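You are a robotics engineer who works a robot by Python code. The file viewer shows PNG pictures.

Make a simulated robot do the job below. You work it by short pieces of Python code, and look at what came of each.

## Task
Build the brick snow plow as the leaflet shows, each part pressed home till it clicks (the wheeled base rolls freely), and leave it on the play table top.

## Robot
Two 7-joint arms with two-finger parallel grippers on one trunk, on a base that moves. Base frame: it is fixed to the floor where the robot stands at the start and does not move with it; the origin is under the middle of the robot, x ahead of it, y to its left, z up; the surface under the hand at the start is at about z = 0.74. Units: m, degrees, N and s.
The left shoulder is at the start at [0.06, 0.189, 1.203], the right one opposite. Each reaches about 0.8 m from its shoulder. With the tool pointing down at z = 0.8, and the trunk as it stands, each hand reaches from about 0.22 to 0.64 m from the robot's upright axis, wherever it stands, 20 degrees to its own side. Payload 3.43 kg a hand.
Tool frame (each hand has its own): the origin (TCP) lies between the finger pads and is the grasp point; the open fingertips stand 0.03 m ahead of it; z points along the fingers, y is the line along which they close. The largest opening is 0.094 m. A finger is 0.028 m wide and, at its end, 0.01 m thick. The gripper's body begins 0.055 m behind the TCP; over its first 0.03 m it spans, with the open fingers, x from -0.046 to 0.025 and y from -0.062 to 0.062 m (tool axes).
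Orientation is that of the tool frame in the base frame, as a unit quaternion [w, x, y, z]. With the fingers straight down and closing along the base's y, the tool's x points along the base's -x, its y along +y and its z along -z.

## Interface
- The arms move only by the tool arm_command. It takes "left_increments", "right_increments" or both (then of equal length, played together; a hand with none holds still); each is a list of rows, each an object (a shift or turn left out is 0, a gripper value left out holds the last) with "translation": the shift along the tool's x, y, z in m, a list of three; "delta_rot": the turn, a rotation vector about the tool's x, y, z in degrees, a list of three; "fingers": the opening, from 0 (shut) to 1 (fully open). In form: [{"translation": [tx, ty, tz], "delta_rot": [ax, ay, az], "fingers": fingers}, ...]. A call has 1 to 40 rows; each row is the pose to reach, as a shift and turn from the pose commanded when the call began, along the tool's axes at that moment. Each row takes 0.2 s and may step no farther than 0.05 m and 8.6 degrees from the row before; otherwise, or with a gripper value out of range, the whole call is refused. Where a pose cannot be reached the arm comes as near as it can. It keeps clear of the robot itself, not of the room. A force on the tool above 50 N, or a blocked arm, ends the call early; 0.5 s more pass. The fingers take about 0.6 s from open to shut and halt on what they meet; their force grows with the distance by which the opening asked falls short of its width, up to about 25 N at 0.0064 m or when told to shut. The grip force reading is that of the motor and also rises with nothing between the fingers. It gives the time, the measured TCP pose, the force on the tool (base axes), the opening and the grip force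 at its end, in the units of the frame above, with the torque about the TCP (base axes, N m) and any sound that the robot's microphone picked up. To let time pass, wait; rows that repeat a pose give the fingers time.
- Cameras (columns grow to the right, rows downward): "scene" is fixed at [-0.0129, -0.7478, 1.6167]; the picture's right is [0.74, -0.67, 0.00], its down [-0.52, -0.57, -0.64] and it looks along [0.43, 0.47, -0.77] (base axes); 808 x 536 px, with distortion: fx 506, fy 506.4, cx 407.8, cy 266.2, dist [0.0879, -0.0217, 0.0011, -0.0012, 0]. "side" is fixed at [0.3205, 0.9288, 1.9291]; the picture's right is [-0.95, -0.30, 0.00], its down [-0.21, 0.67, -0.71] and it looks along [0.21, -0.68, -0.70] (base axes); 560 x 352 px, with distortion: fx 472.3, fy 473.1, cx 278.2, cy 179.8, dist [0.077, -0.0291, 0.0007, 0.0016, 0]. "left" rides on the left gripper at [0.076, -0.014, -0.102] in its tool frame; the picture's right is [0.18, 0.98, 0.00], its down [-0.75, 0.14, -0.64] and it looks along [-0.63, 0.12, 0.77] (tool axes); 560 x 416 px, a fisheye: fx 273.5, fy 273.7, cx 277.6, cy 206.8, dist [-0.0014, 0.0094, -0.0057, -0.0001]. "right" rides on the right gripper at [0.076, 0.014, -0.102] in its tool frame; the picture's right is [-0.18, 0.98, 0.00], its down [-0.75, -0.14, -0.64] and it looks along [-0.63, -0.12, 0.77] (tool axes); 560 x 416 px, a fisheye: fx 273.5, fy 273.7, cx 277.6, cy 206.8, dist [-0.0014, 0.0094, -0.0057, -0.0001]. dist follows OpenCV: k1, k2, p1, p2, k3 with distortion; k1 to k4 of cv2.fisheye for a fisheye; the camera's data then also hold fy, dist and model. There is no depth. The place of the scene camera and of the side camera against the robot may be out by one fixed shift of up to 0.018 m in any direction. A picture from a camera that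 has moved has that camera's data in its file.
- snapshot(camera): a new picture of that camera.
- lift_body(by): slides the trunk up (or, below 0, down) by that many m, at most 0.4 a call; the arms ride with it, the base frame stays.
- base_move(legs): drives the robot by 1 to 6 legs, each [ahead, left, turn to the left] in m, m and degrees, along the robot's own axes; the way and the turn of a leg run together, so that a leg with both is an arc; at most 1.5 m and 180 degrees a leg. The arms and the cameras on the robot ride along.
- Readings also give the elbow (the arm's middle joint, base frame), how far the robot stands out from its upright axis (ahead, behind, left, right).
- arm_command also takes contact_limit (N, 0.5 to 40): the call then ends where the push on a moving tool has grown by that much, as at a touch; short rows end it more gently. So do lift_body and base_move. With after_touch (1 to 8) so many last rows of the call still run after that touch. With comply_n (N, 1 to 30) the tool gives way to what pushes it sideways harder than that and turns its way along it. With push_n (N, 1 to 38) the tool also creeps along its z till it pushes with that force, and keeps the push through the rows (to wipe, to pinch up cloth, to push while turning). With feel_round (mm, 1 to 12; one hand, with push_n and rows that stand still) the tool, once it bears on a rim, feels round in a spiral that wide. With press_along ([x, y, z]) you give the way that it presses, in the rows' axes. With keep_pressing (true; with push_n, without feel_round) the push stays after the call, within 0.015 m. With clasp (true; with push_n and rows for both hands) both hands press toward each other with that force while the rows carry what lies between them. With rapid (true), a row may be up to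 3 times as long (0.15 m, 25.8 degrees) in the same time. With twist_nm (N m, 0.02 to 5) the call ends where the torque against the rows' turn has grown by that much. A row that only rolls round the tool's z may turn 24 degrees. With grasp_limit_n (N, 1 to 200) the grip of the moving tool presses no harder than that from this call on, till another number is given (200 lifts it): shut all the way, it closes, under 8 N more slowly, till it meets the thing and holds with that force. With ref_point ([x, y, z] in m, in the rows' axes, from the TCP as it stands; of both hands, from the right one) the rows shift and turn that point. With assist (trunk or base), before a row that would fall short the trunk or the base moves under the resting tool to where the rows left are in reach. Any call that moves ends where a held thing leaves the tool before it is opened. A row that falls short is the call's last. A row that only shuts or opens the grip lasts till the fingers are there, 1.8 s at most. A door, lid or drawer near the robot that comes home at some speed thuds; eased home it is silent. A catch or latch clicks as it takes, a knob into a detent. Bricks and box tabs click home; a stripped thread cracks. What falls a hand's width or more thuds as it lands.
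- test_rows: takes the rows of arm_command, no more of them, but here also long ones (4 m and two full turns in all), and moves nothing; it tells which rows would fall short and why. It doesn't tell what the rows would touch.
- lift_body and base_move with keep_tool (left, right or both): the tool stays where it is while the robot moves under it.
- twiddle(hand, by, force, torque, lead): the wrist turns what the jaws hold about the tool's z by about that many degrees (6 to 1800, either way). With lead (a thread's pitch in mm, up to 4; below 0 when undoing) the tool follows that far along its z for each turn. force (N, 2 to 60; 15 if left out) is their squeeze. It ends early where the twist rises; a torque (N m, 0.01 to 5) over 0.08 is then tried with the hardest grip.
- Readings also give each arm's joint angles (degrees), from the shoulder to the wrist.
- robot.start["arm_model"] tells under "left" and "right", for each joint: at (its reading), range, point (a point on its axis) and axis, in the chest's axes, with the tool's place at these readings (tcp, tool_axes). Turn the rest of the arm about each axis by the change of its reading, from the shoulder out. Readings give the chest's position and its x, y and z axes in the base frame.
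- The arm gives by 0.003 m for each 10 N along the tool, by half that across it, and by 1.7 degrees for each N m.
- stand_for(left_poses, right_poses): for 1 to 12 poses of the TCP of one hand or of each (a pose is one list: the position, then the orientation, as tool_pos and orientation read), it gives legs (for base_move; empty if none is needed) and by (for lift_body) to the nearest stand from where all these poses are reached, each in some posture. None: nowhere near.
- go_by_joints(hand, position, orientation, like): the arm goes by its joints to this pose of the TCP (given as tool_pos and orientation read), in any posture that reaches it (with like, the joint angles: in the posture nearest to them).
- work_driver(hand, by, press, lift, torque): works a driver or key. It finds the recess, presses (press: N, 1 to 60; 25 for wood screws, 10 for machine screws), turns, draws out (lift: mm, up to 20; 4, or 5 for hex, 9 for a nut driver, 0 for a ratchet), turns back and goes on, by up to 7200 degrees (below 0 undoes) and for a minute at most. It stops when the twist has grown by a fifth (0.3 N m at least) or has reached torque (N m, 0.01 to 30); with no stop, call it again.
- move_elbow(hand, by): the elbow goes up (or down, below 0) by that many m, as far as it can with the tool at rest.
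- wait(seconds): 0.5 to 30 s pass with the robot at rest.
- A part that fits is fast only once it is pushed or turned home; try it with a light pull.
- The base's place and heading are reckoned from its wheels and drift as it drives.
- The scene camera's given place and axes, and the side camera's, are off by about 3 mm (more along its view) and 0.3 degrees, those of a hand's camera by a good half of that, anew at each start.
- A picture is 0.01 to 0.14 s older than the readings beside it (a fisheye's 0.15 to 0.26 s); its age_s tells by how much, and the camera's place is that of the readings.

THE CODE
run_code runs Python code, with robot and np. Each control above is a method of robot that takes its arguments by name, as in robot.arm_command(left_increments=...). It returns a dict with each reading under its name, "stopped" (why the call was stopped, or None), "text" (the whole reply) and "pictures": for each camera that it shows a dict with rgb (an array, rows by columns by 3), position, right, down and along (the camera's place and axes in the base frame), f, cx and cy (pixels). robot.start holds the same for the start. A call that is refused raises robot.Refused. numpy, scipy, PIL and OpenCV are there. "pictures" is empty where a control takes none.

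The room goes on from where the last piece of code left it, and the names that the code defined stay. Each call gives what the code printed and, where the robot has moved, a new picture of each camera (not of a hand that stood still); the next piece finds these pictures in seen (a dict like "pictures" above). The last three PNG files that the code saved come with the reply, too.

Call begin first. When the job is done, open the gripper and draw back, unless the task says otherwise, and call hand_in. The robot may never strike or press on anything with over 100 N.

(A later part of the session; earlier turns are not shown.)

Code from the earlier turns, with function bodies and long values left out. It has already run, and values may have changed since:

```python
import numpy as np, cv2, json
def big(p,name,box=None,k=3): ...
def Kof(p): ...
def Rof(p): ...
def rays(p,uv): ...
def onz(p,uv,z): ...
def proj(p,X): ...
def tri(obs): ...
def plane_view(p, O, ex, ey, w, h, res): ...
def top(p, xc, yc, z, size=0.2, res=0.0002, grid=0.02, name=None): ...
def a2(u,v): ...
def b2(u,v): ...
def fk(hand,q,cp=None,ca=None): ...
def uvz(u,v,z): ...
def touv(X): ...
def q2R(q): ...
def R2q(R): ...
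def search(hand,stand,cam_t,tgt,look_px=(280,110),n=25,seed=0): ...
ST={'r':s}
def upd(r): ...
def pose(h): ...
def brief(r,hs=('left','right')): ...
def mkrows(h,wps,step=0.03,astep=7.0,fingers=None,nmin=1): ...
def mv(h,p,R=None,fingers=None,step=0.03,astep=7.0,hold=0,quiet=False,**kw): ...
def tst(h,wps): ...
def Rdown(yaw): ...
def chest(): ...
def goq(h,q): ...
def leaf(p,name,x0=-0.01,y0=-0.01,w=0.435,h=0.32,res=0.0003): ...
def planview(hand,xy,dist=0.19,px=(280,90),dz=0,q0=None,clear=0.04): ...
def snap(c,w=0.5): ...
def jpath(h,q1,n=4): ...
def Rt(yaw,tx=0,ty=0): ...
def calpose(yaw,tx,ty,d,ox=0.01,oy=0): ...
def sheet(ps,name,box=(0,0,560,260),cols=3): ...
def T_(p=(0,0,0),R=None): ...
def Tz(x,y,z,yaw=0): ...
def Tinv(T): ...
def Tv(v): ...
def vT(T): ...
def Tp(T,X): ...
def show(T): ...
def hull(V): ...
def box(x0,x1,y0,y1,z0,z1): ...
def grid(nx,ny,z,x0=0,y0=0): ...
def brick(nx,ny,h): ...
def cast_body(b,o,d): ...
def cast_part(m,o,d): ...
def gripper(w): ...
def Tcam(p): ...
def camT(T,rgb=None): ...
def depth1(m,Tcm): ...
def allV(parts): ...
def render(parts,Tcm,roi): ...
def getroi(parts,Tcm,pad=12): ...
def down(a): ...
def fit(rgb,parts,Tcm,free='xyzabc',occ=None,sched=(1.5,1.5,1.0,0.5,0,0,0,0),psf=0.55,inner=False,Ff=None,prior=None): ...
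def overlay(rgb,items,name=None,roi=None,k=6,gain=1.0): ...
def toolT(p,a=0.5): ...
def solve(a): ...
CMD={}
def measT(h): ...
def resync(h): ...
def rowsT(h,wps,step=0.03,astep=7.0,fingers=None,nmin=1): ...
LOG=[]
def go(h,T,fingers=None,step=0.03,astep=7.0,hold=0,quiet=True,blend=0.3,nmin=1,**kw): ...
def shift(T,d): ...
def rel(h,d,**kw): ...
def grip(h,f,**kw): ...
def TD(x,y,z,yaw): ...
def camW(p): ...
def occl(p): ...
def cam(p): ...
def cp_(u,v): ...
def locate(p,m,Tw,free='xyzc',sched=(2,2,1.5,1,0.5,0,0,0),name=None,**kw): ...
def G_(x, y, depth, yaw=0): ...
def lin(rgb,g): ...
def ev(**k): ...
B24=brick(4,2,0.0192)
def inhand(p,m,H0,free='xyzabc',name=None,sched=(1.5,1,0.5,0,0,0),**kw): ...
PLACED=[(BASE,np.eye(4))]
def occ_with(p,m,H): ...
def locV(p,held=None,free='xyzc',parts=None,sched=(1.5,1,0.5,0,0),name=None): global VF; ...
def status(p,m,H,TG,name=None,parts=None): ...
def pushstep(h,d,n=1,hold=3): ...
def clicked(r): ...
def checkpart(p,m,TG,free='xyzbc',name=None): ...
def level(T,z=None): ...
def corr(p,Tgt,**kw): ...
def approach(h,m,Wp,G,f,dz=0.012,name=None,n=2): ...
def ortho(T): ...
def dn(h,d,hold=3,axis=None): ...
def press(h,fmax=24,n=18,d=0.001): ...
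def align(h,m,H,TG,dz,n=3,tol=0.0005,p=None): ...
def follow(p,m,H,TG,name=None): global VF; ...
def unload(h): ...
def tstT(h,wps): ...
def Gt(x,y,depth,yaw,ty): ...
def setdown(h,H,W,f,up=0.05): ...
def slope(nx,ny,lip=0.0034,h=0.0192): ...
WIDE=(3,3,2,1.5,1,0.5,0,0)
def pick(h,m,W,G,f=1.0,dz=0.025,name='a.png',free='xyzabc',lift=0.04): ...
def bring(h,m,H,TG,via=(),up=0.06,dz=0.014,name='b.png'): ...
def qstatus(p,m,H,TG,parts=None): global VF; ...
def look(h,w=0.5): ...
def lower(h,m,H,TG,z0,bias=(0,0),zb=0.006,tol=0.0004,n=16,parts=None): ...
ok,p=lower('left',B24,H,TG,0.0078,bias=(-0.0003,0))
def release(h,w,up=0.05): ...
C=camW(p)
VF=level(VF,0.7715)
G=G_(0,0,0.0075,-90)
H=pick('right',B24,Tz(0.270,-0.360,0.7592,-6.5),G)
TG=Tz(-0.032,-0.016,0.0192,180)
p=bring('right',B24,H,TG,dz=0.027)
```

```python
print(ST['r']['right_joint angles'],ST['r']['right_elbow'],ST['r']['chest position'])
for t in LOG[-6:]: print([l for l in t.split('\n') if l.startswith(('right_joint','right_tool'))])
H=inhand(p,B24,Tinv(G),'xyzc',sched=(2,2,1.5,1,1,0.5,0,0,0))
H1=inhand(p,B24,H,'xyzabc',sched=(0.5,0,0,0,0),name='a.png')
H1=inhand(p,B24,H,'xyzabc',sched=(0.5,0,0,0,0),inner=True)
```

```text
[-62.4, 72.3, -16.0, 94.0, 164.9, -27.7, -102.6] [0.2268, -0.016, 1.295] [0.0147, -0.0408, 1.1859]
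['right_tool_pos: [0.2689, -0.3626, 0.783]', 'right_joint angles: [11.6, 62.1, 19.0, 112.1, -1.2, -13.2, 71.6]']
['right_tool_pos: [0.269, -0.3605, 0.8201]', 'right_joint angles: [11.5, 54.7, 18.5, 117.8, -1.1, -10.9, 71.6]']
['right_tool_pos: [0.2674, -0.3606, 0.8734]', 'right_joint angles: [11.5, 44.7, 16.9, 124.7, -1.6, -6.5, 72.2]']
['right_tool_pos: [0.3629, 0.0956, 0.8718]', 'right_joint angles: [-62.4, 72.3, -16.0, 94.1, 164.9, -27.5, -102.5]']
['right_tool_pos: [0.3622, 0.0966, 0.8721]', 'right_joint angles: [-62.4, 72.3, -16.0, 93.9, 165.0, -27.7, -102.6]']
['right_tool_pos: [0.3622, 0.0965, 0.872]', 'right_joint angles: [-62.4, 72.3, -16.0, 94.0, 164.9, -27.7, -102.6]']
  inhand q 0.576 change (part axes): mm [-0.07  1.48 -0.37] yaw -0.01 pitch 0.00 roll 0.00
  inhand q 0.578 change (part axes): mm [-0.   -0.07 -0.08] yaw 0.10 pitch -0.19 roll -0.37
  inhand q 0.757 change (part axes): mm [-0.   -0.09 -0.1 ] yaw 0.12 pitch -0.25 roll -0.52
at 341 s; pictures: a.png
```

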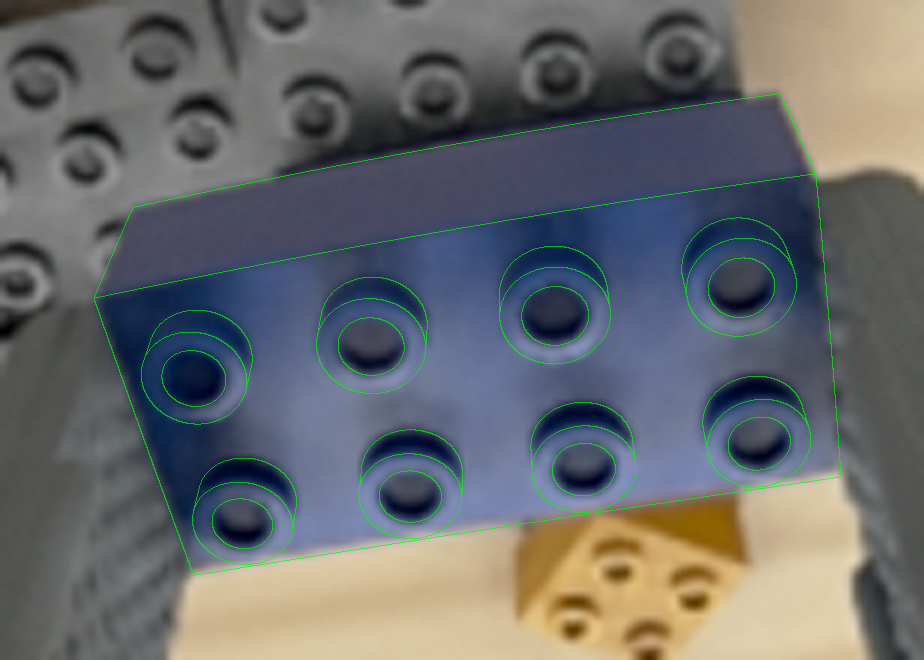

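```python
r=upd(robot.lift_body(by=0.11)); brief(r)
r=upd(robot.go_by_joints(hand='right',position=[0.38,0.0,0.98],orientation=R2q(Rdown(-16.5)),like=[-50,60,10,90,0,20,60])); brief(r,['right']); print(r['right_joint angles'])
resync('right'); resync('left')
r=upd(robot.lift_body(by=-0.11,keep_tool='both')); brief(r); print(r['right_joint angles'],r['chest position'])
resync('right'); resync('left')
```

```text
t 343.3 stopped None
  left [0.471, 0.3019, 1.0884] [-0.002, 0.131, 0.991, 0.0] F [-0.5, -0.4, -1.2] T [-0.03, 0.01, 0.0] w 0.0734 g 0.0
  right [0.3636, 0.0974, 0.9809] [0.063, 0.145, 0.987, -0.016] F [-0.6, -0.9, -0.1] T [-0.02, -0.02, 0.0] w 0.0624 g 25.4
Traceback (most recent call last):
  File "code51", line 3, in <module>
    r=upd(robot.go_by_joints(hand='right',position=[0.38,0.0,0.98],orientation=R2q(Rdown(-16.5)),like=[-50,60,10,90,0,20,60])); brief(r,['right']); print(r['right_joint angles'])
          ~~~~~~~~~~~~~~~~~~^^^^^^^^^^^^^^^^^^^^^^^^^^^^^^^^^^^^^^^^^^^^^^^^^^^^^^^^^^^^^^^^^^^^^^^^^^^^^^^^^^^^^^^^^^^^^^^^^
Refused: it found no way there; nothing moved
at 343 s; pictures: scene, right, left, side
```

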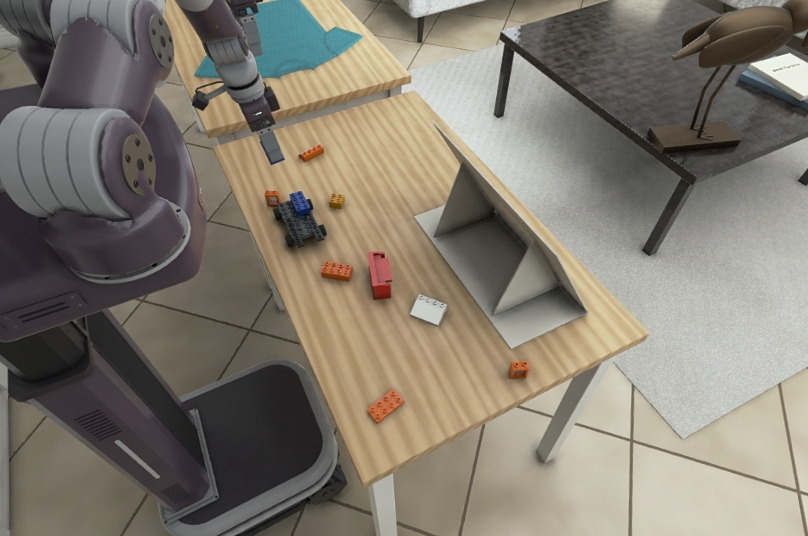

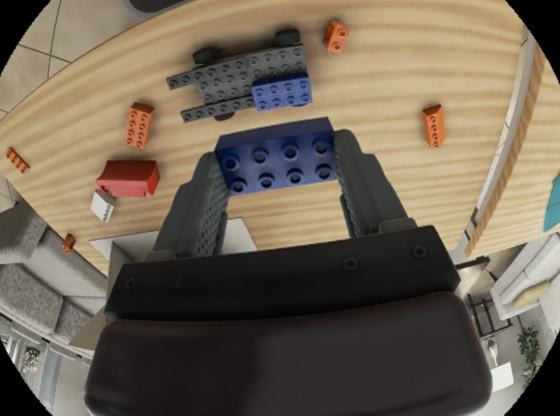

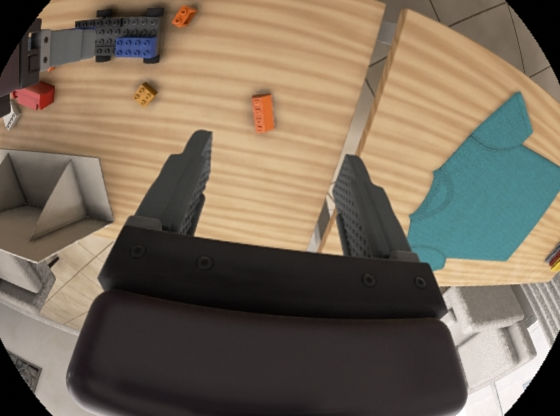

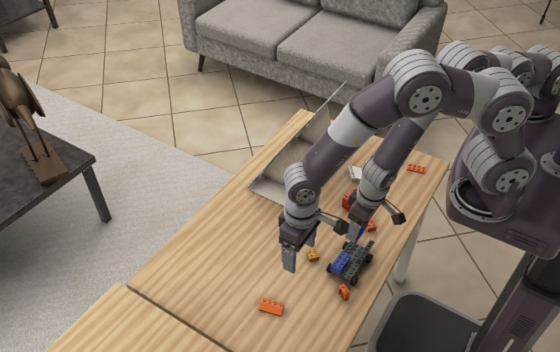

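```python
resync('right'); resync('left')
go('left',TD(0.47,0.38,1.08,-15))
def qT(h,q):
    pts,R=fk(h,q,*chest()); return ortho(T_(pts[-1],R))
q0=np.array(ST['r']['right_joint angles']); q1=np.array([-40,62,-10,97,135,-30,-80.])
w=[qT('right',q0+(q1-q0)*i/4) for i in range(1,5)]
print([x[:3,3].round(3) for x in w])
go('right',w,step=0.02,astep=4,quiet=False); resync('right'); print(ST['r']['right_joint angles'])
q2=[-30,55,10,95,0,20,20]; T=qT('right',q2); print(show(T))
try:
    r=upd(robot.go_by_joints(hand='right',position=[float(x) for x in T[:3,3]],orientation=R2q(T[:3,:3]),like=q2)); brief(r,['right']); print(r['right_joint angles'])
except robot.Refused as e: print(e)
resync('right')
```

```text
[array([0.401, 0.053, 0.995]), array([0.436, 0.005, 1.008]), array([ 0.467, -0.045,  1.022]), array([ 0.492, -0.098,  1.037])]
t 348.6 stopped None
  right [0.492, -0.0984, 1.0356] [0.176, 0.301, 0.934, -0.083] F [-0.1, -0.5, -0.3] T [0.04, -0.01, 0.02] w 0.0624 g 24.9
  > right joints allow a turn about the tool's z of: [250.0, -90.0]
[-40.1, 63.6, -13.6, 99.3, 134.3, -29.6, -79.0]
mm [ 421.83 -130.13  975.4 ] yaw 175.17 pitch -0.03 roll -179.85
it found no way there; nothing moved
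at 349 s; pictures: scene, right, left, side
```

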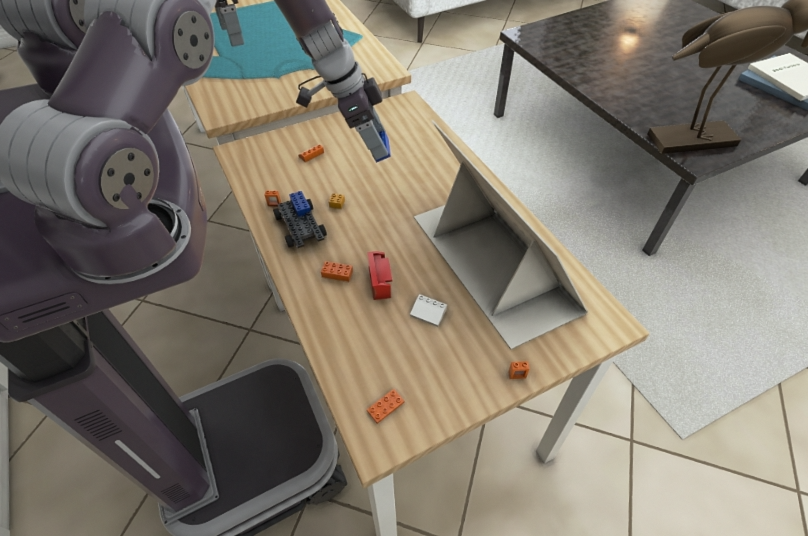

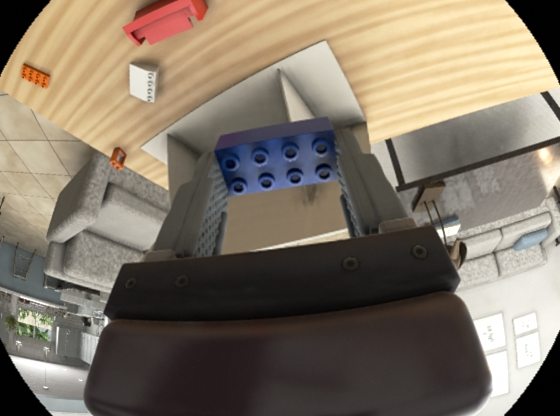

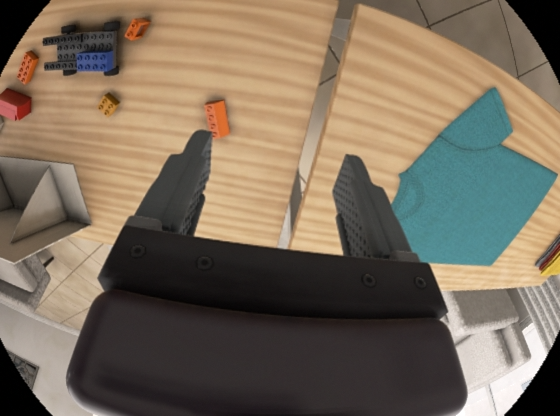

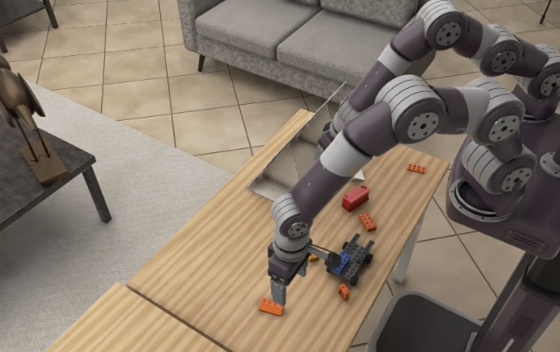

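```python
q0=np.array(ST['r']['right_joint angles'])
keys=[q0,np.array([-30,50,5,115,120,-22,-70.]),np.array([-25,48,5,117,0,-22,40.]),np.array([-25,52,8,102,0,18,40.])]
segs=[]
for a,b,n in zip(keys[:-1],keys[1:],(4,12,6)):
    w=[qT('right',a+(b-a)*i/n) for i in range(1,n+1)]; segs.append(w)
    print(np.array([np.r_[touv(x[:3,3]),np.degrees(np.arccos(-x[2,2]))] for x in w]).round(2))
assert all(touv(x[:3,3])[2]>0.93 and touv(x[:3,3])[0]<0.56 for w in segs for x in w)
for w in segs:
    go('right',w,step=0.02,astep=4); print(ST['r']['right_joint angles'])
```

```text
[[ 0.49 -0.    1.03 21.7 ]
 [ 0.47 -0.04  1.02 20.79]
 [ 0.44 -0.08  1.01 19.89]
 [ 0.42 -0.11  1.01 19.12]]
[[ 0.43 -0.11  1.01 20.84]
 [ 0.44 -0.11  1.01 22.53]
 [ 0.46 -0.11  1.02 24.15]
 [ 0.47 -0.1   1.02 25.67]
 [ 0.48 -0.1   1.02 27.07]
 [ 0.49 -0.09  1.02 28.32]
 [ 0.49 -0.08  1.03 29.41]
 [ 0.5  -0.07  1.03 30.31]
 [ 0.5  -0.06  1.03 31.03]
 [ 0.5  -0.05  1.03 31.54]
 [ 0.5  -0.04  1.03 31.84]
 [ 0.5  -0.03  1.04 31.93]]
[[ 0.49 -0.03  1.02 26.6 ]
 [ 0.48 -0.04  1.01 21.26]
 [ 0.47 -0.04  1.01 15.93]
 [ 0.46 -0.05  1.   10.6 ]
 [ 0.45 -0.05  0.99  5.26]
 [ 0.44 -0.06  0.99  0.15]]
OFF right [ 0.3 -6.  -1.4] [-0.2 -0.1  0. ]
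t 351.3 stopped None
  right [0.3718, -0.2155, 1.0093] [0.082, 0.309, 0.937, -0.144] F [-0.7, -0.4, 0.3] T [0.0, 0.03, -0.03] w 0.0624 g 25.3
  > right joints allow a turn about the tool's z of: [270.0, -100.0]
[-30.0, 53.6, -3.7, 121.0, 117.5, -21.6, -67.4]
[-25.3, 40.3, 20.0, 108.5, 0.6, -20.9, 39.5]
[-24.9, 49.1, 13.7, 99.1, 0.1, 18.1, 39.7]
at 357 s; pictures: scene, right, side
```

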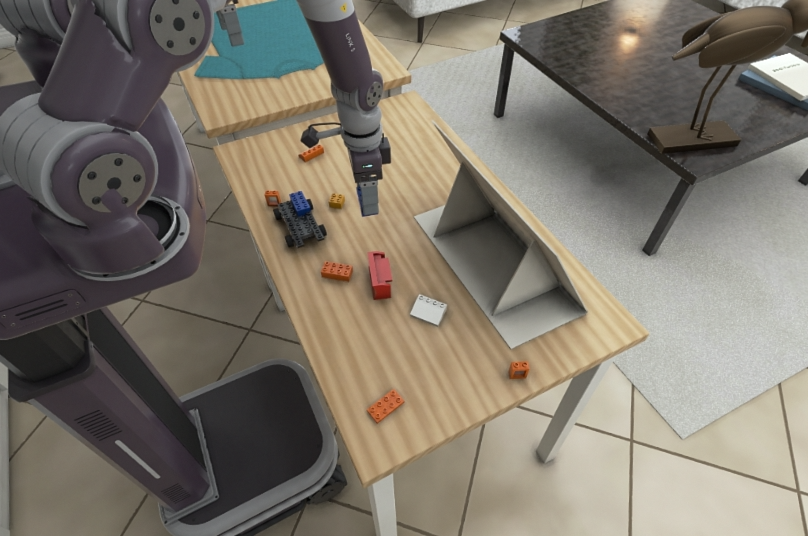

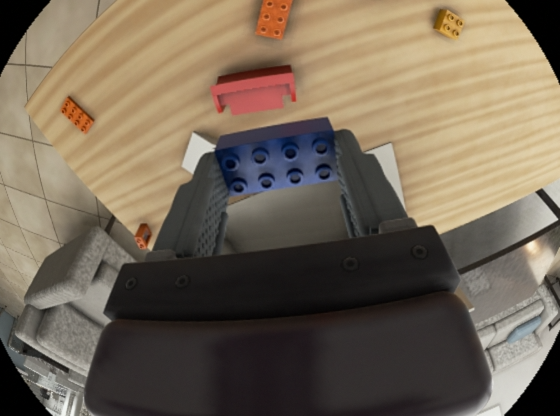

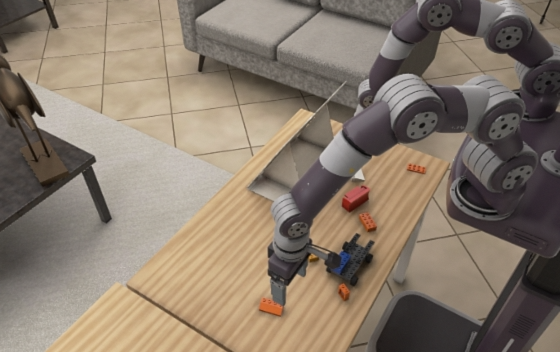

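```python
r=upd(robot.lift_body(by=-0.15,keep_tool='both')); brief(r,[]); print(r['right_joint angles'],r['left_joint angles'],r['chest position'])
resync('right'); resync('left')
def inhand2(p,m,H0,name=None):
    H=inhand(p,m,H0,'xyzc',sched=(2,2,1.5,1,1,0.5,0,0)); H6=inhand(p,m,H,'xyzabc',sched=(0.5,0,0,0),name=name)
    return H6 if np.degrees(np.linalg.norm(vT(Tinv(H)@H6)[3:5]))>0.8 else H
p=look('right'); H=inhand2(p,B24,H)
go('right',TD(0.38,-0.03,0.90,-16.5))
p=bring('right',B24,H,TG,dz=0.027); print(ST['r']['right_joint angles'])
H2=inhand(p,B24,H,'xyzc',sched=(0,0,0),inner=True)
```

```text
t 359.9 stopped None
  > left hand out of reach, approached as far as the arm can: row 1
[-24.9, 29.3, 14.3, 101.8, 0.0, 34.7, 39.7] [50.9, 19.7, 24.5, 80.4, 0.1, 55.2, -51.1] [0.0156, -0.0416, 1.1729]
  inhand q 0.662 change (part axes): mm [-0.07 -0.59 -0.72] yaw -0.01 pitch 0.00 roll 0.00
  inhand q 0.662 change (part axes): mm [0.01 0.09 0.14] yaw -0.03 pitch 0.05 roll -0.32
  vehicle q 0.798 mm [372.9   60.92 770.28] yaw -106.45 pitch -0.00 roll -0.00 | change mm [-0.04  1.02 -0.98] yaw 0.09 pitch 0.00 roll 0.00
  corr (tool) mm [-1.57 -1.18 12.08] deg [0.   0.   0.03]
  vehicle q 0.78 mm [372.79  60.44 771.31] yaw -106.54 pitch -0.00 roll 0.00 | change mm [0.49 0.02 1.03] yaw -0.08 pitch 0.00 roll 0.00
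  part rel. target mm [-0.47 -1.59 27.06] yaw 0.14 pitch -0.04 roll -0.14
[-58.9, 62.2, 13.0, 71.4, -0.1, 33.2, 60.6]
  inhand q 0.733 change (part axes): mm [0.05 0.27 0.44] yaw -0.06 pitch 0.00 roll 0.00
at 367 s; pictures: scene, right, side, b.png
```

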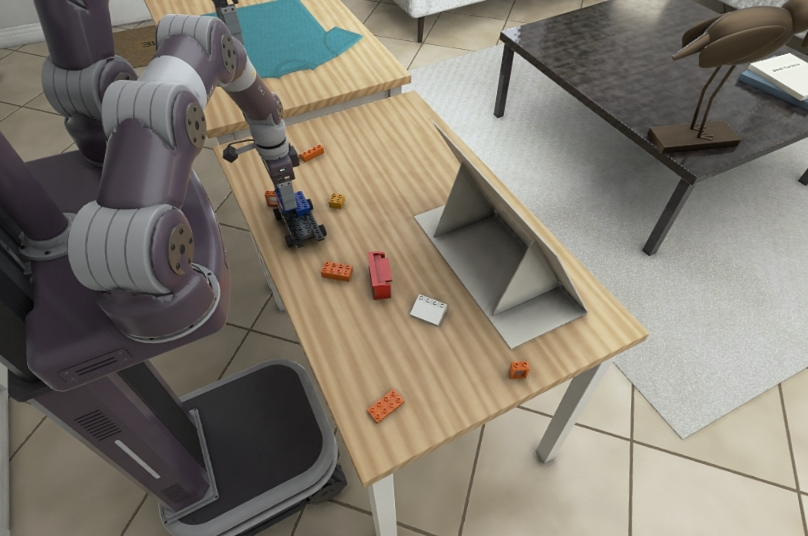

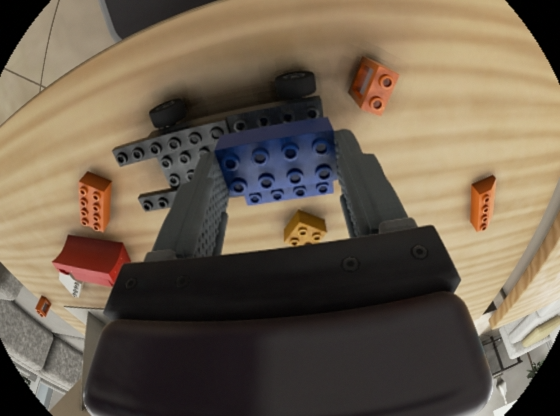

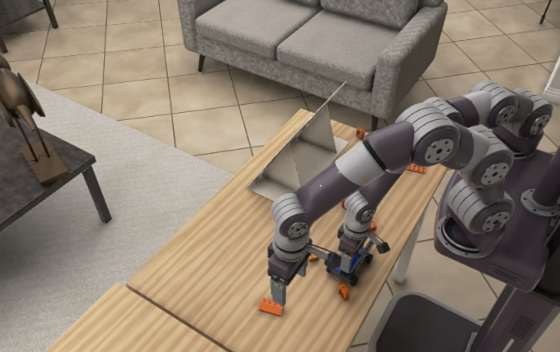

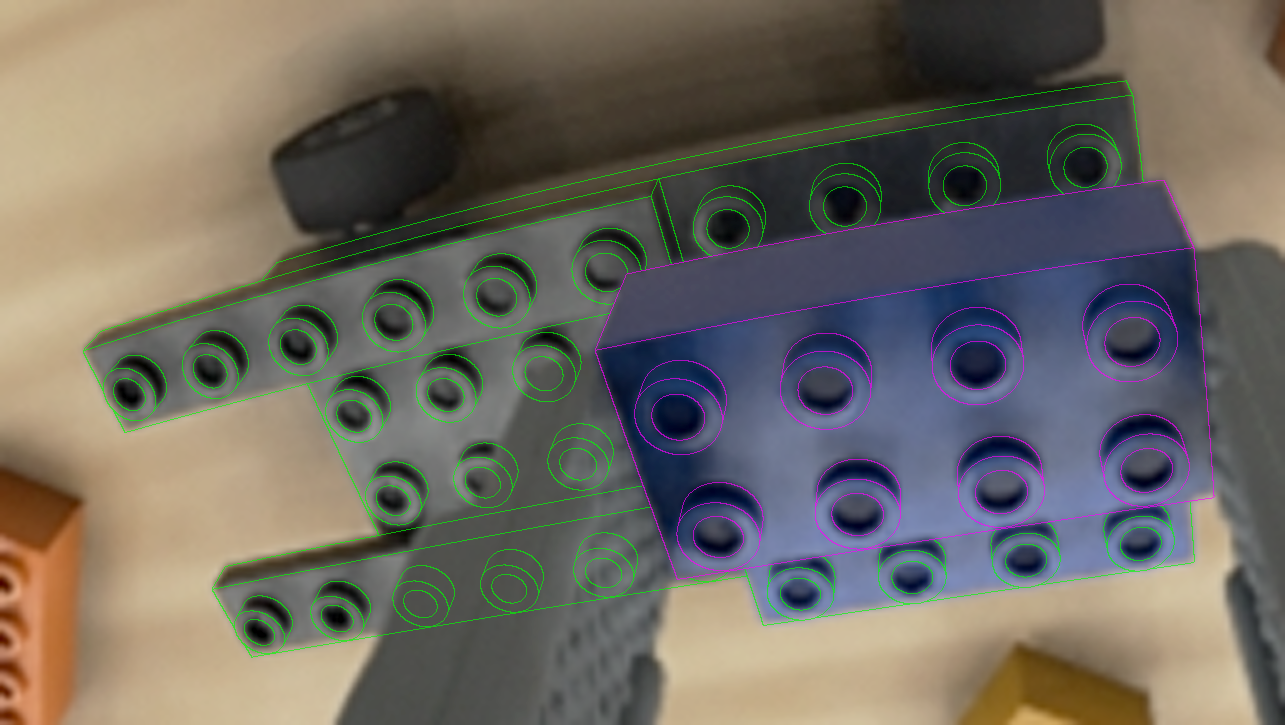

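```python
H=H2
def toward(h,m,H,TG,off,p=None,**kw):
    if p is None: p=look(h); qstatus(p,m,H,TG)
    return corr(p,VF@T_(off)@TG@Tinv(H),**kw)
toward('right',B24,H,TG,(-0.001,-0.0015,0.022))
toward('right',B24,H,TG,(-0.001,-0.0015,0.011),step=0.003,contact_limit=5)
ok,p=lower('right',B24,H,TG,0.0078,bias=(-0.0003,-0.0003))
if ok:
    print('click',press('right',fmax=32))
    p=look('right'); H=inhand(p,B24,H,'xyzc',sched=(0.5,0,0),inner=True); follow(p,B24,H,TG,'a.png')
```

```text
q 0.78 err(veh) mm [ 0.33  1.37 27.54] yaw 0.09 tilt -0.14 -0.04 Fz -0.4
  corr (tool) mm [2.82 1.35 5.53] deg [0.   0.   0.09]
  q 0.84 err(veh) mm [-0.56 -1.96 21.99] yaw 0.09 tilt -0.18 0.01 Fz 0.3
  corr (tool) mm [-0.5   0.43 11.  ] deg [-0.    0.    0.09]
  q 0.86 err(veh) mm [ 0.45 -1.89 13.24] yaw 0.11 tilt -0.12 -0.04 Fz -0.7
  q 0.86 err(veh) mm [-0.12 -0.91  6.74] yaw 0.12 tilt -0.15 -0.02 Fz 0.0
  q 0.86 err(veh) mm [-0.01 -0.04  6.83] yaw 0.23 tilt -0.08 -0.03 Fz -0.1
  q 0.86 err(veh) mm [-1.11 -0.86  4.85] yaw -0.29 tilt -0.01 0.03 Fz -0.5
  q 0.86 err(veh) mm [-1.17 -0.73  4.7 ] yaw -0.36 tilt 0.03 0.15 Fz -0.5
  q 0.86 err(veh) mm [-0.36 -0.01  4.76] yaw 0.16 tilt 0.08 0.20 Fz 0.2
  q 0.86 err(veh) mm [-0.13 -0.13  3.81] yaw -0.12 tilt 0.09 0.19 Fz 0.8
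  q 0.86 err(veh) mm [-0.07 -0.15  3.58] yaw -0.10 tilt 0.11 0.09 Fz 3.5
   z [0.3685, 0.0969, 0.8173] F [0.0, 0.0, 6.3] T [0.02, 0.05, -0.03] w 0.0624  
   z [0.3686, 0.097, 0.8173] F [-0.3, 0.2, 8.9] T [0.06, 0.08, 0.0] w 0.0624  
   z [0.3684, 0.0968, 0.8172] F [-1.7, 0.5, 10.9] T [0.02, 0.04, -0.02] w 0.0624  
   z [0.3689, 0.0971, 0.8187] F [-0.5, -0.2, 13.7] T [0.03, 0.06, -0.01] w 0.0624  
   z [0.3689, 0.0973, 0.8186] F [-0.6, -0.2, 15.2] T [-0.01, 0.03, -0.02] w 0.0624  
   z [0.3683, 0.0969, 0.818] F [-1.1, 1.3, 18.1] T [-0.01, 0.07, -0.03] w 0.0624  
   z [0.3684, 0.0967, 0.8179] F [-1.8, 0.2, 19.1] T [0.06, 0.09, 0.0] w 0.0624  
   z [0.368, 0.0973, 0.8171] F [-0.6, 0.8, 20.8] T [0.0, 0.05, -0.04] w 0.0624  
   z [0.3665, 0.098, 0.8149] F [-1.3, 1.2, 17.7] T [0.07, 0.12, -0.01] w 0.0624  
   z [0.3686, 0.0978, 0.8154] F [-0.7, 0.1, 19.7] T [0.0, 0.11, -0.03] w 0.0624 ['heard: click'] 
click True
  inhand q 0.725 change (part axes): mm [-0.    0.02  0.06] yaw -0.04 pitch 0.00 roll -0.00
  vehicle q 0.86 mm [373.81  62.56 771.97] yaw -106.54 pitch 0.00 roll -0.00 | change mm [0.05 0.33 0.34] yaw 0.08 pitch 0.00 roll -0.00
  part rel. target mm [-0.01  0.3   0.45] yaw -0.08 pitch -0.24 roll -0.02
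at 390 s; pictures: scene, right, side, a.png
```

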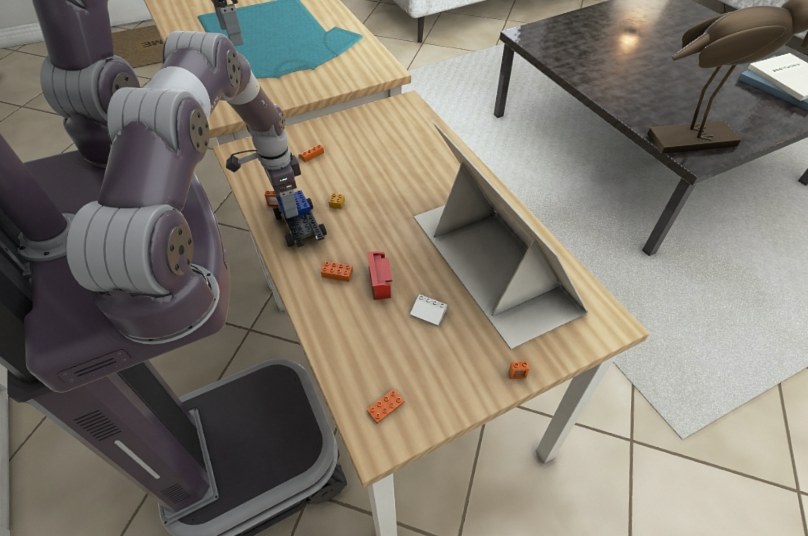

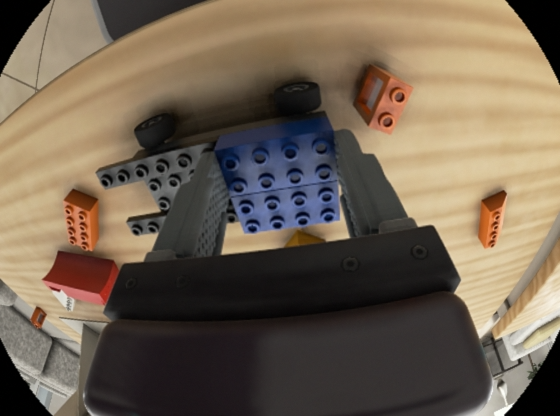

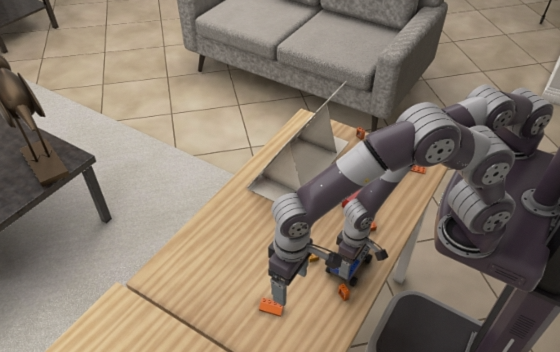

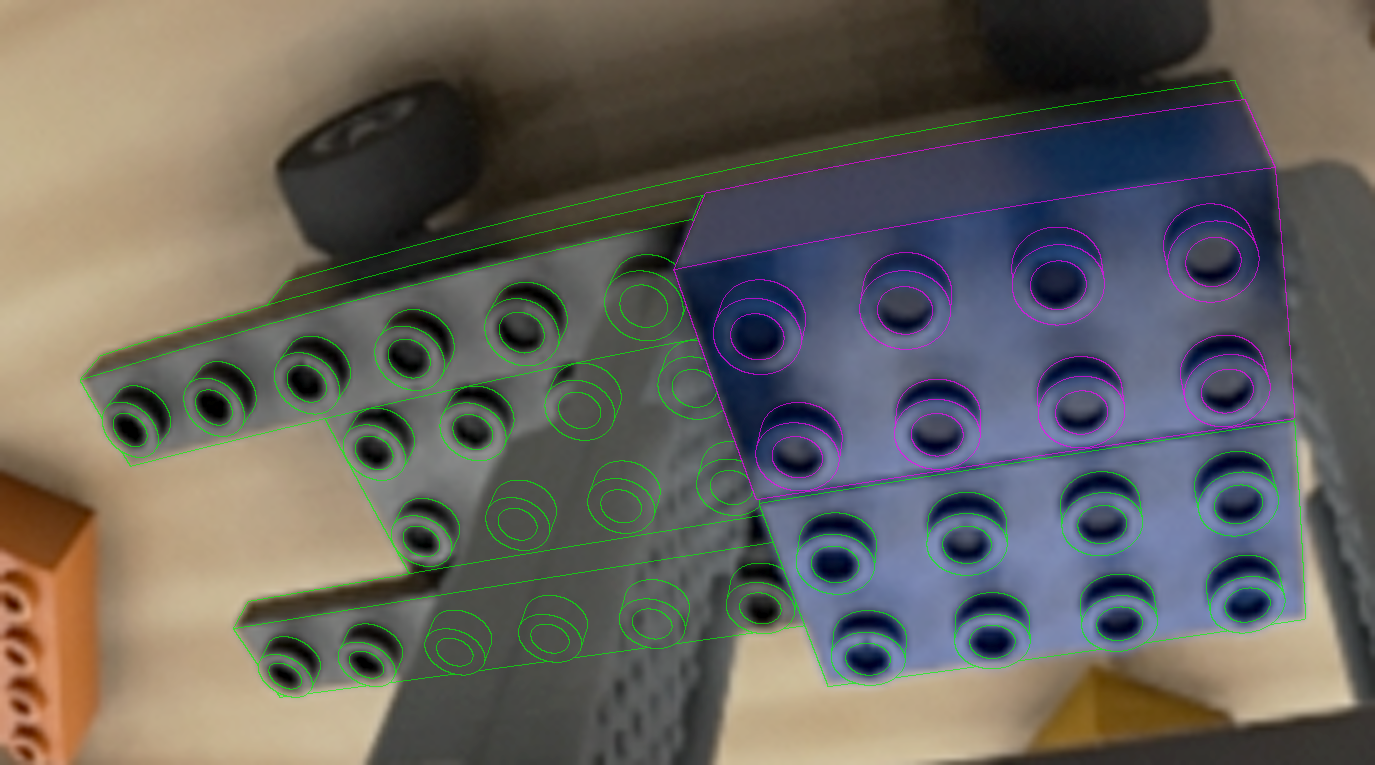

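```python
dn('right',0.001)
release('right',0.064)
PLACED.append((B24,TG))
p=look('right'); locV(p,sched=(2,1.5,1,0.5,0,0)); checkpart(p,B24,TG,'xyzc'); checkpart(p,*PLACED[3],'xyzc')
VF=level(VF,0.7715)
def pick(h,m,W,G,f=1.0,dz=0.025,name='a.png',lift=0.04,up=0.06):
    go(h,shift(W@G,[0,0,up]),fingers=f,step=0.02)
    p=look(h); C=camW(p); T,info=fit(p['rgb'],m,Tinv(C)@W,'xyzc',occl(p),sched=WIDE); W1=C@T
    print('  first fit',info['q'],show(W1))
    if info['q']<0.5 or abs(W1[2,3]-W[2,3])>0.003:
        overlay(p['rgb'],[(m,T,(0,255,0))],name,k=4); raise Exception('doubtful fit')
    p,W1=approach(h,m,W1,G,f,dz=dz,n=1)
    H0=Tinv(toolT(p))@W1; H0[1,3]=Tinv(G)[1,3]
    r=grip(h,0); print('  width',r[h+'_gripper_width'],r[h+'_contact_force'])
    rel(h,[0,0,lift],step=0.01)
    p=look(h); H=inhand2(p,m,H0,name); print('  joints',ST['r'][h+'_joint angles']); return H
G=G_(0,0,0.013,90)
go('right',[shift(CMD['right'],[0,0,0.03]),TD(0.36,-0.10,0.89,36)])
H=pick('right',B24,Tz(0.351,-0.117,0.7592,-53.8),G,f=0.83)
TG=Tz(0.016,0,0.0256,-90)
print(show(VF@TG@Tinv(H)))
p=bring('right',B24,H,TG,dz=0.022); print(ST['r']['right_joint angles'])
H2=inhand(p,B24,H,'xyzc',sched=(0,0,0),inner=True)
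```

```text
z [0.3682, 0.0978, 0.814] F [-1.4, 0.0, 19.1] T [-0.02, 0.11, -0.03] w 0.0624  
   z [0.3686, 0.0969, 0.8135] F [-1.4, 0.7, 6.7] T [0.18, -0.05, 0.06] w 0.0624  
   z [0.3683, 0.0954, 0.8141] F [-0.6, 0.3, 3.4] T [0.1, 0.11, 0.04] w 0.0624  
   z [0.3683, 0.0957, 0.8141] F [-0.1, 0.8, 0.0] T [0.06, -0.03, 0.01] w 0.0624  
unloaded 0.1
  vehicle q 0.832 mm [373.09  61.04 771.3 ] yaw -106.44 pitch 0.00 roll -0.00 | change mm [ 1.67 -0.25 -0.68] yaw 0.10 pitch 0.00 roll -0.00
  part vs. plan q 0.839 mm [0.05 0.41 0.89] yaw -0.10 pitch 0.00 roll 0.00
  part vs. plan q 0.703 mm [0.01 0.04 0.18] yaw 0.04 pitch 0.00 roll 0.00
  first fit 0.848 mm [ 348.9  -118.47  759.84] yaw -53.79 pitch 0.00 roll -0.00
  fit q 0.819 mm [ 349.64 -117.55  758.75] yaw -53.79 pitch 0.00 roll -0.00 | moved 1.6
  corr (tool) mm [-0.54 -1.88 25.69] deg [ 0.   -0.    0.24]
  fit q 0.807 mm [ 349.37 -118.13  759.62] yaw -53.87 pitch 0.00 roll -0.00 | moved 1.1
  tool vs. grasp mm [ 0.94 -2.54 -0.24] yaw 0.24 pitch -0.22 roll -0.17 TCP [ 0.3501 -0.1207  0.7769]
  width 0.0629 [-0.5, -0.4, 0.2]
  inhand q 0.744 change (part axes): mm [ 0.16 -0.7  -0.36] yaw -1.22 pitch 0.00 roll -0.00
  inhand q 0.748 change (part axes): mm [-0.   -0.01  0.02] yaw 0.17 pitch 0.28 roll 0.32
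  joints [-34.8, 46.4, 30.3, 95.9, 1.1, 7.4, -17.0]
mm [368.74  45.89 814.71] yaw 74.54 pitch 0.22 roll 179.83
  vehicle q 0.672 mm [373.77  60.98 771.76] yaw -106.54 pitch -0.00 roll -0.00 | change mm [-0.13  0.66  0.26] yaw -0.10 pitch -0.00 roll -0.00
  corr (tool) mm [ 0.75 -0.28 11.09] deg [ 0.  -0.   0.2]
  vehicle q 0.669 mm [372.93  60.55 771.16] yaw -106.48 pitch -0.00 roll -0.00 | change mm [ 0.65 -0.68 -0.6 ] yaw 0.06 pitch 0.00 roll 0.00
  part rel. target mm [-0.17 -0.48 22.61] yaw -0.35 pitch -0.03 roll 0.04
[-54.5, 55.6, 20.3, 76.7, -0.5, 27.3, 145.9]
  inhand q 0.714 change (part axes): mm [-0.21  0.06 -0.2 ] yaw 0.03 pitch -0.00 roll 0.00
at 419 s; pictures: scene, right, side, a.png, b.png
```

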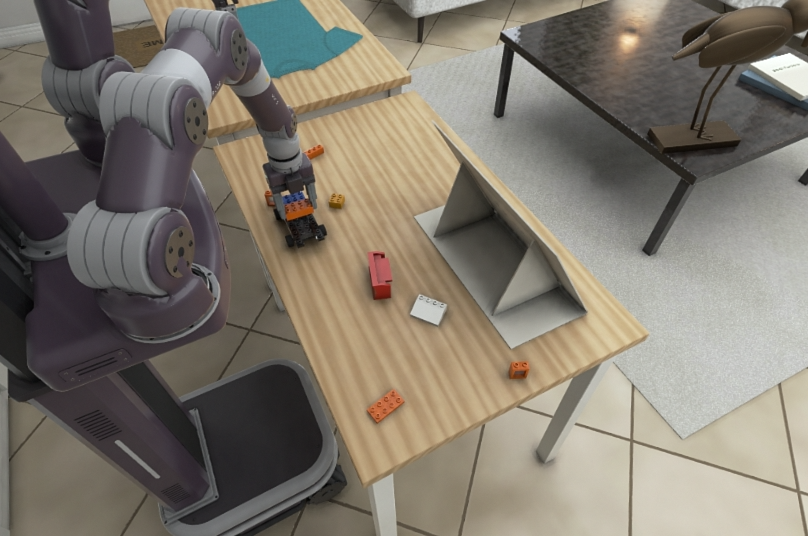

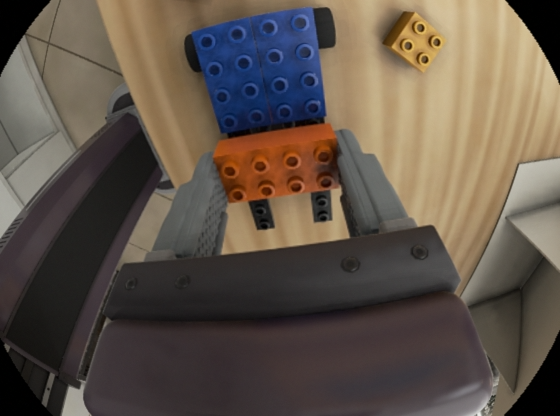

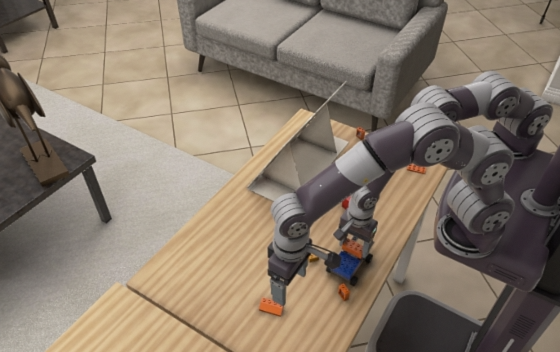

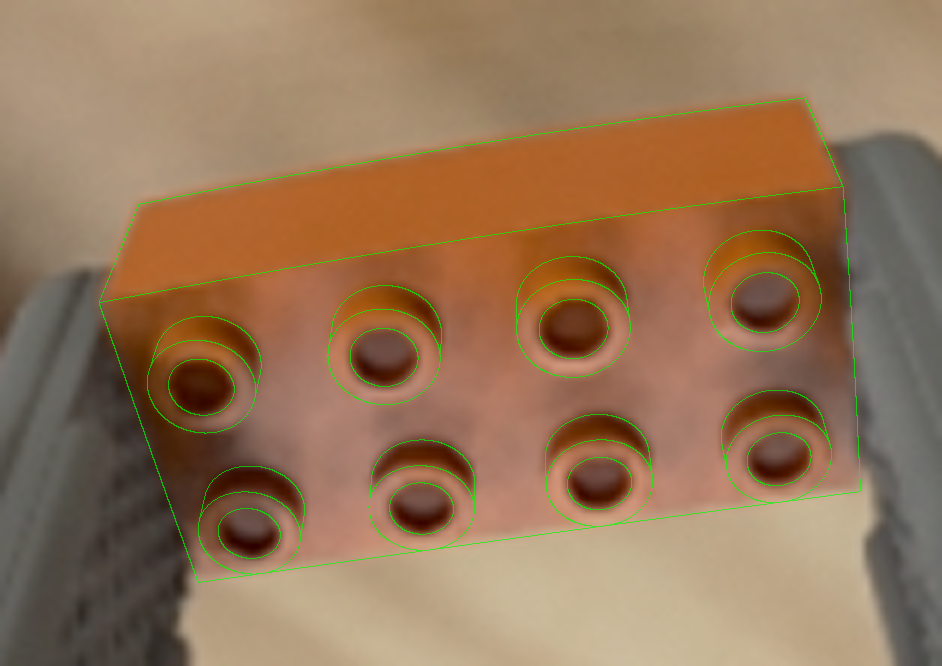

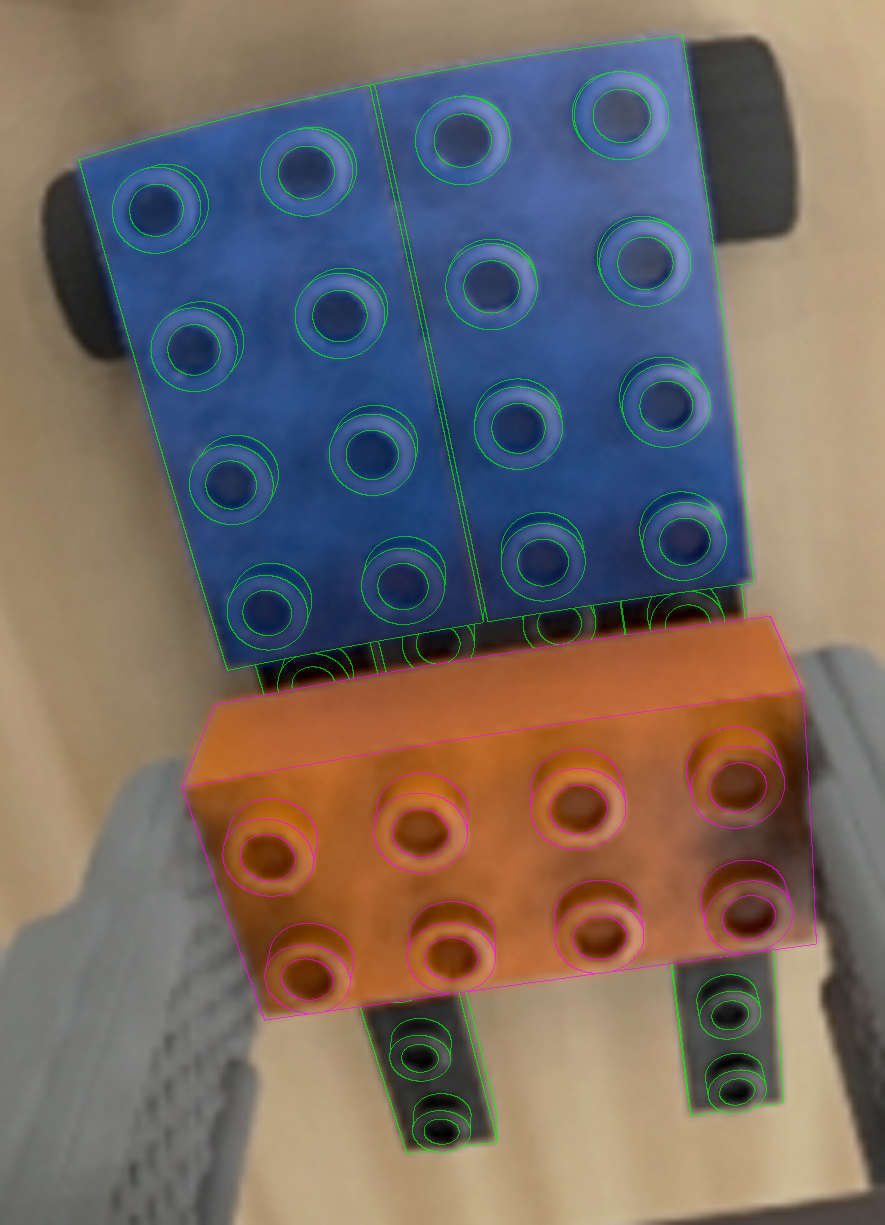

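```python
for k in (3,4): checkpart(p,*PLACED[k],'xyzc')
H=H2
toward('right',B24,H,TG,(0.0018,0,0.017),p=p)
toward('right',B24,H,TG,(0.0015,0,0.008),step=0.003,contact_limit=5)
ok,p=lower('right',B24,H,TG,0.0065,bias=(0.0003,0))
if ok:
    print('click',press('right',fmax=30))
    p=look('right'); H=inhand(p,B24,H,'xyzc',sched=(0.5,0,0),inner=True); follow(p,B24,H,TG,'a.png')
```

```text
part vs. plan q 0.744 mm [ 0.05 -0.14  0.06] yaw -0.01 pitch 0.00 roll 0.00
  part vs. plan q 0.772 mm [0.02 0.04 0.29] yaw 0.14 pitch 0.00 roll 0.00
  corr (tool) mm [-2.2  -0.43  5.41] deg [-0.    0.   -0.32]
  q 0.67 err(veh) mm [ 2.26 -0.42 17.48] yaw 0.20 tilt 0.09 -0.09 Fz -0.8
  corr (tool) mm [0.78 0.39 9.48] deg [-0.   0.   0.2]
  q 0.71 err(veh) mm [1.04 0.56 7.2 ] yaw 0.20 tilt 0.11 -0.17 Fz 0.1
  q 0.72 err(veh) mm [ 0.51 -0.04  7.35] yaw 0.21 tilt 0.12 -0.17 Fz 0.7
  q 0.70 err(veh) mm [0.49 0.37 5.43] yaw -0.32 tilt 0.17 -0.19 Fz -0.6
  q 0.70 err(veh) mm [ 0.04 -0.19  4.37] yaw -0.31 tilt 0.19 -0.18 Fz 0.4
  q 0.70 err(veh) mm [0.2  0.07 3.61] yaw -0.06 tilt -0.24 -0.15 Fz 1.7
  q 0.70 err(veh) mm [0.21 0.03 3.41] yaw -0.08 tilt -0.26 -0.12 Fz 3.1
   z [0.3681, 0.0452, 0.8189] F [0.9, -1.0, 4.2] T [-0.02, 0.01, -0.04] w 0.0628  
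   z [0.368, 0.0447, 0.8187] F [-0.2, 0.9, 7.1] T [0.01, 0.02, -0.02] w 0.0628  
   z [0.3681, 0.0447, 0.8184] F [-0.6, 0.1, 7.5] T [0.05, 0.05, 0.0] w 0.0628  
   z [0.3682, 0.0453, 0.8184] F [-0.5, 0.7, 9.7] T [0.02, 0.03, -0.06] w 0.0628  
   z [0.3688, 0.0471, 0.816] F [-1.2, 0.9, 8.1] T [-0.04, 0.04, -0.05] w 0.0628  
   z [0.3688, 0.047, 0.8159] F [0.0, 0.6, 9.2] T [-0.02, 0.05, -0.05] w 0.0628  
   z [0.3682, 0.0469, 0.8156] F [-0.7, 0.0, 10.1] T [0.01, 0.09, -0.07] w 0.0628 ['heard: click'] 
click True
  inhand q 0.656 change (part axes): mm [-0.03 -0.3   0.41] yaw 0.12 pitch -0.00 roll -0.00
  vehicle q 0.699 mm [372.82  61.97 771.39] yaw -106.19 pitch -0.00 roll -0.00 | change mm [ 0.29 -0.05  0.42] yaw 0.05 pitch 0.00 roll -0.00
  part rel. target mm [-0.05 -0.12  0.48] yaw -0.05 pitch -0.05 roll -0.38
at 436 s; pictures: scene, right, side, a.png
```

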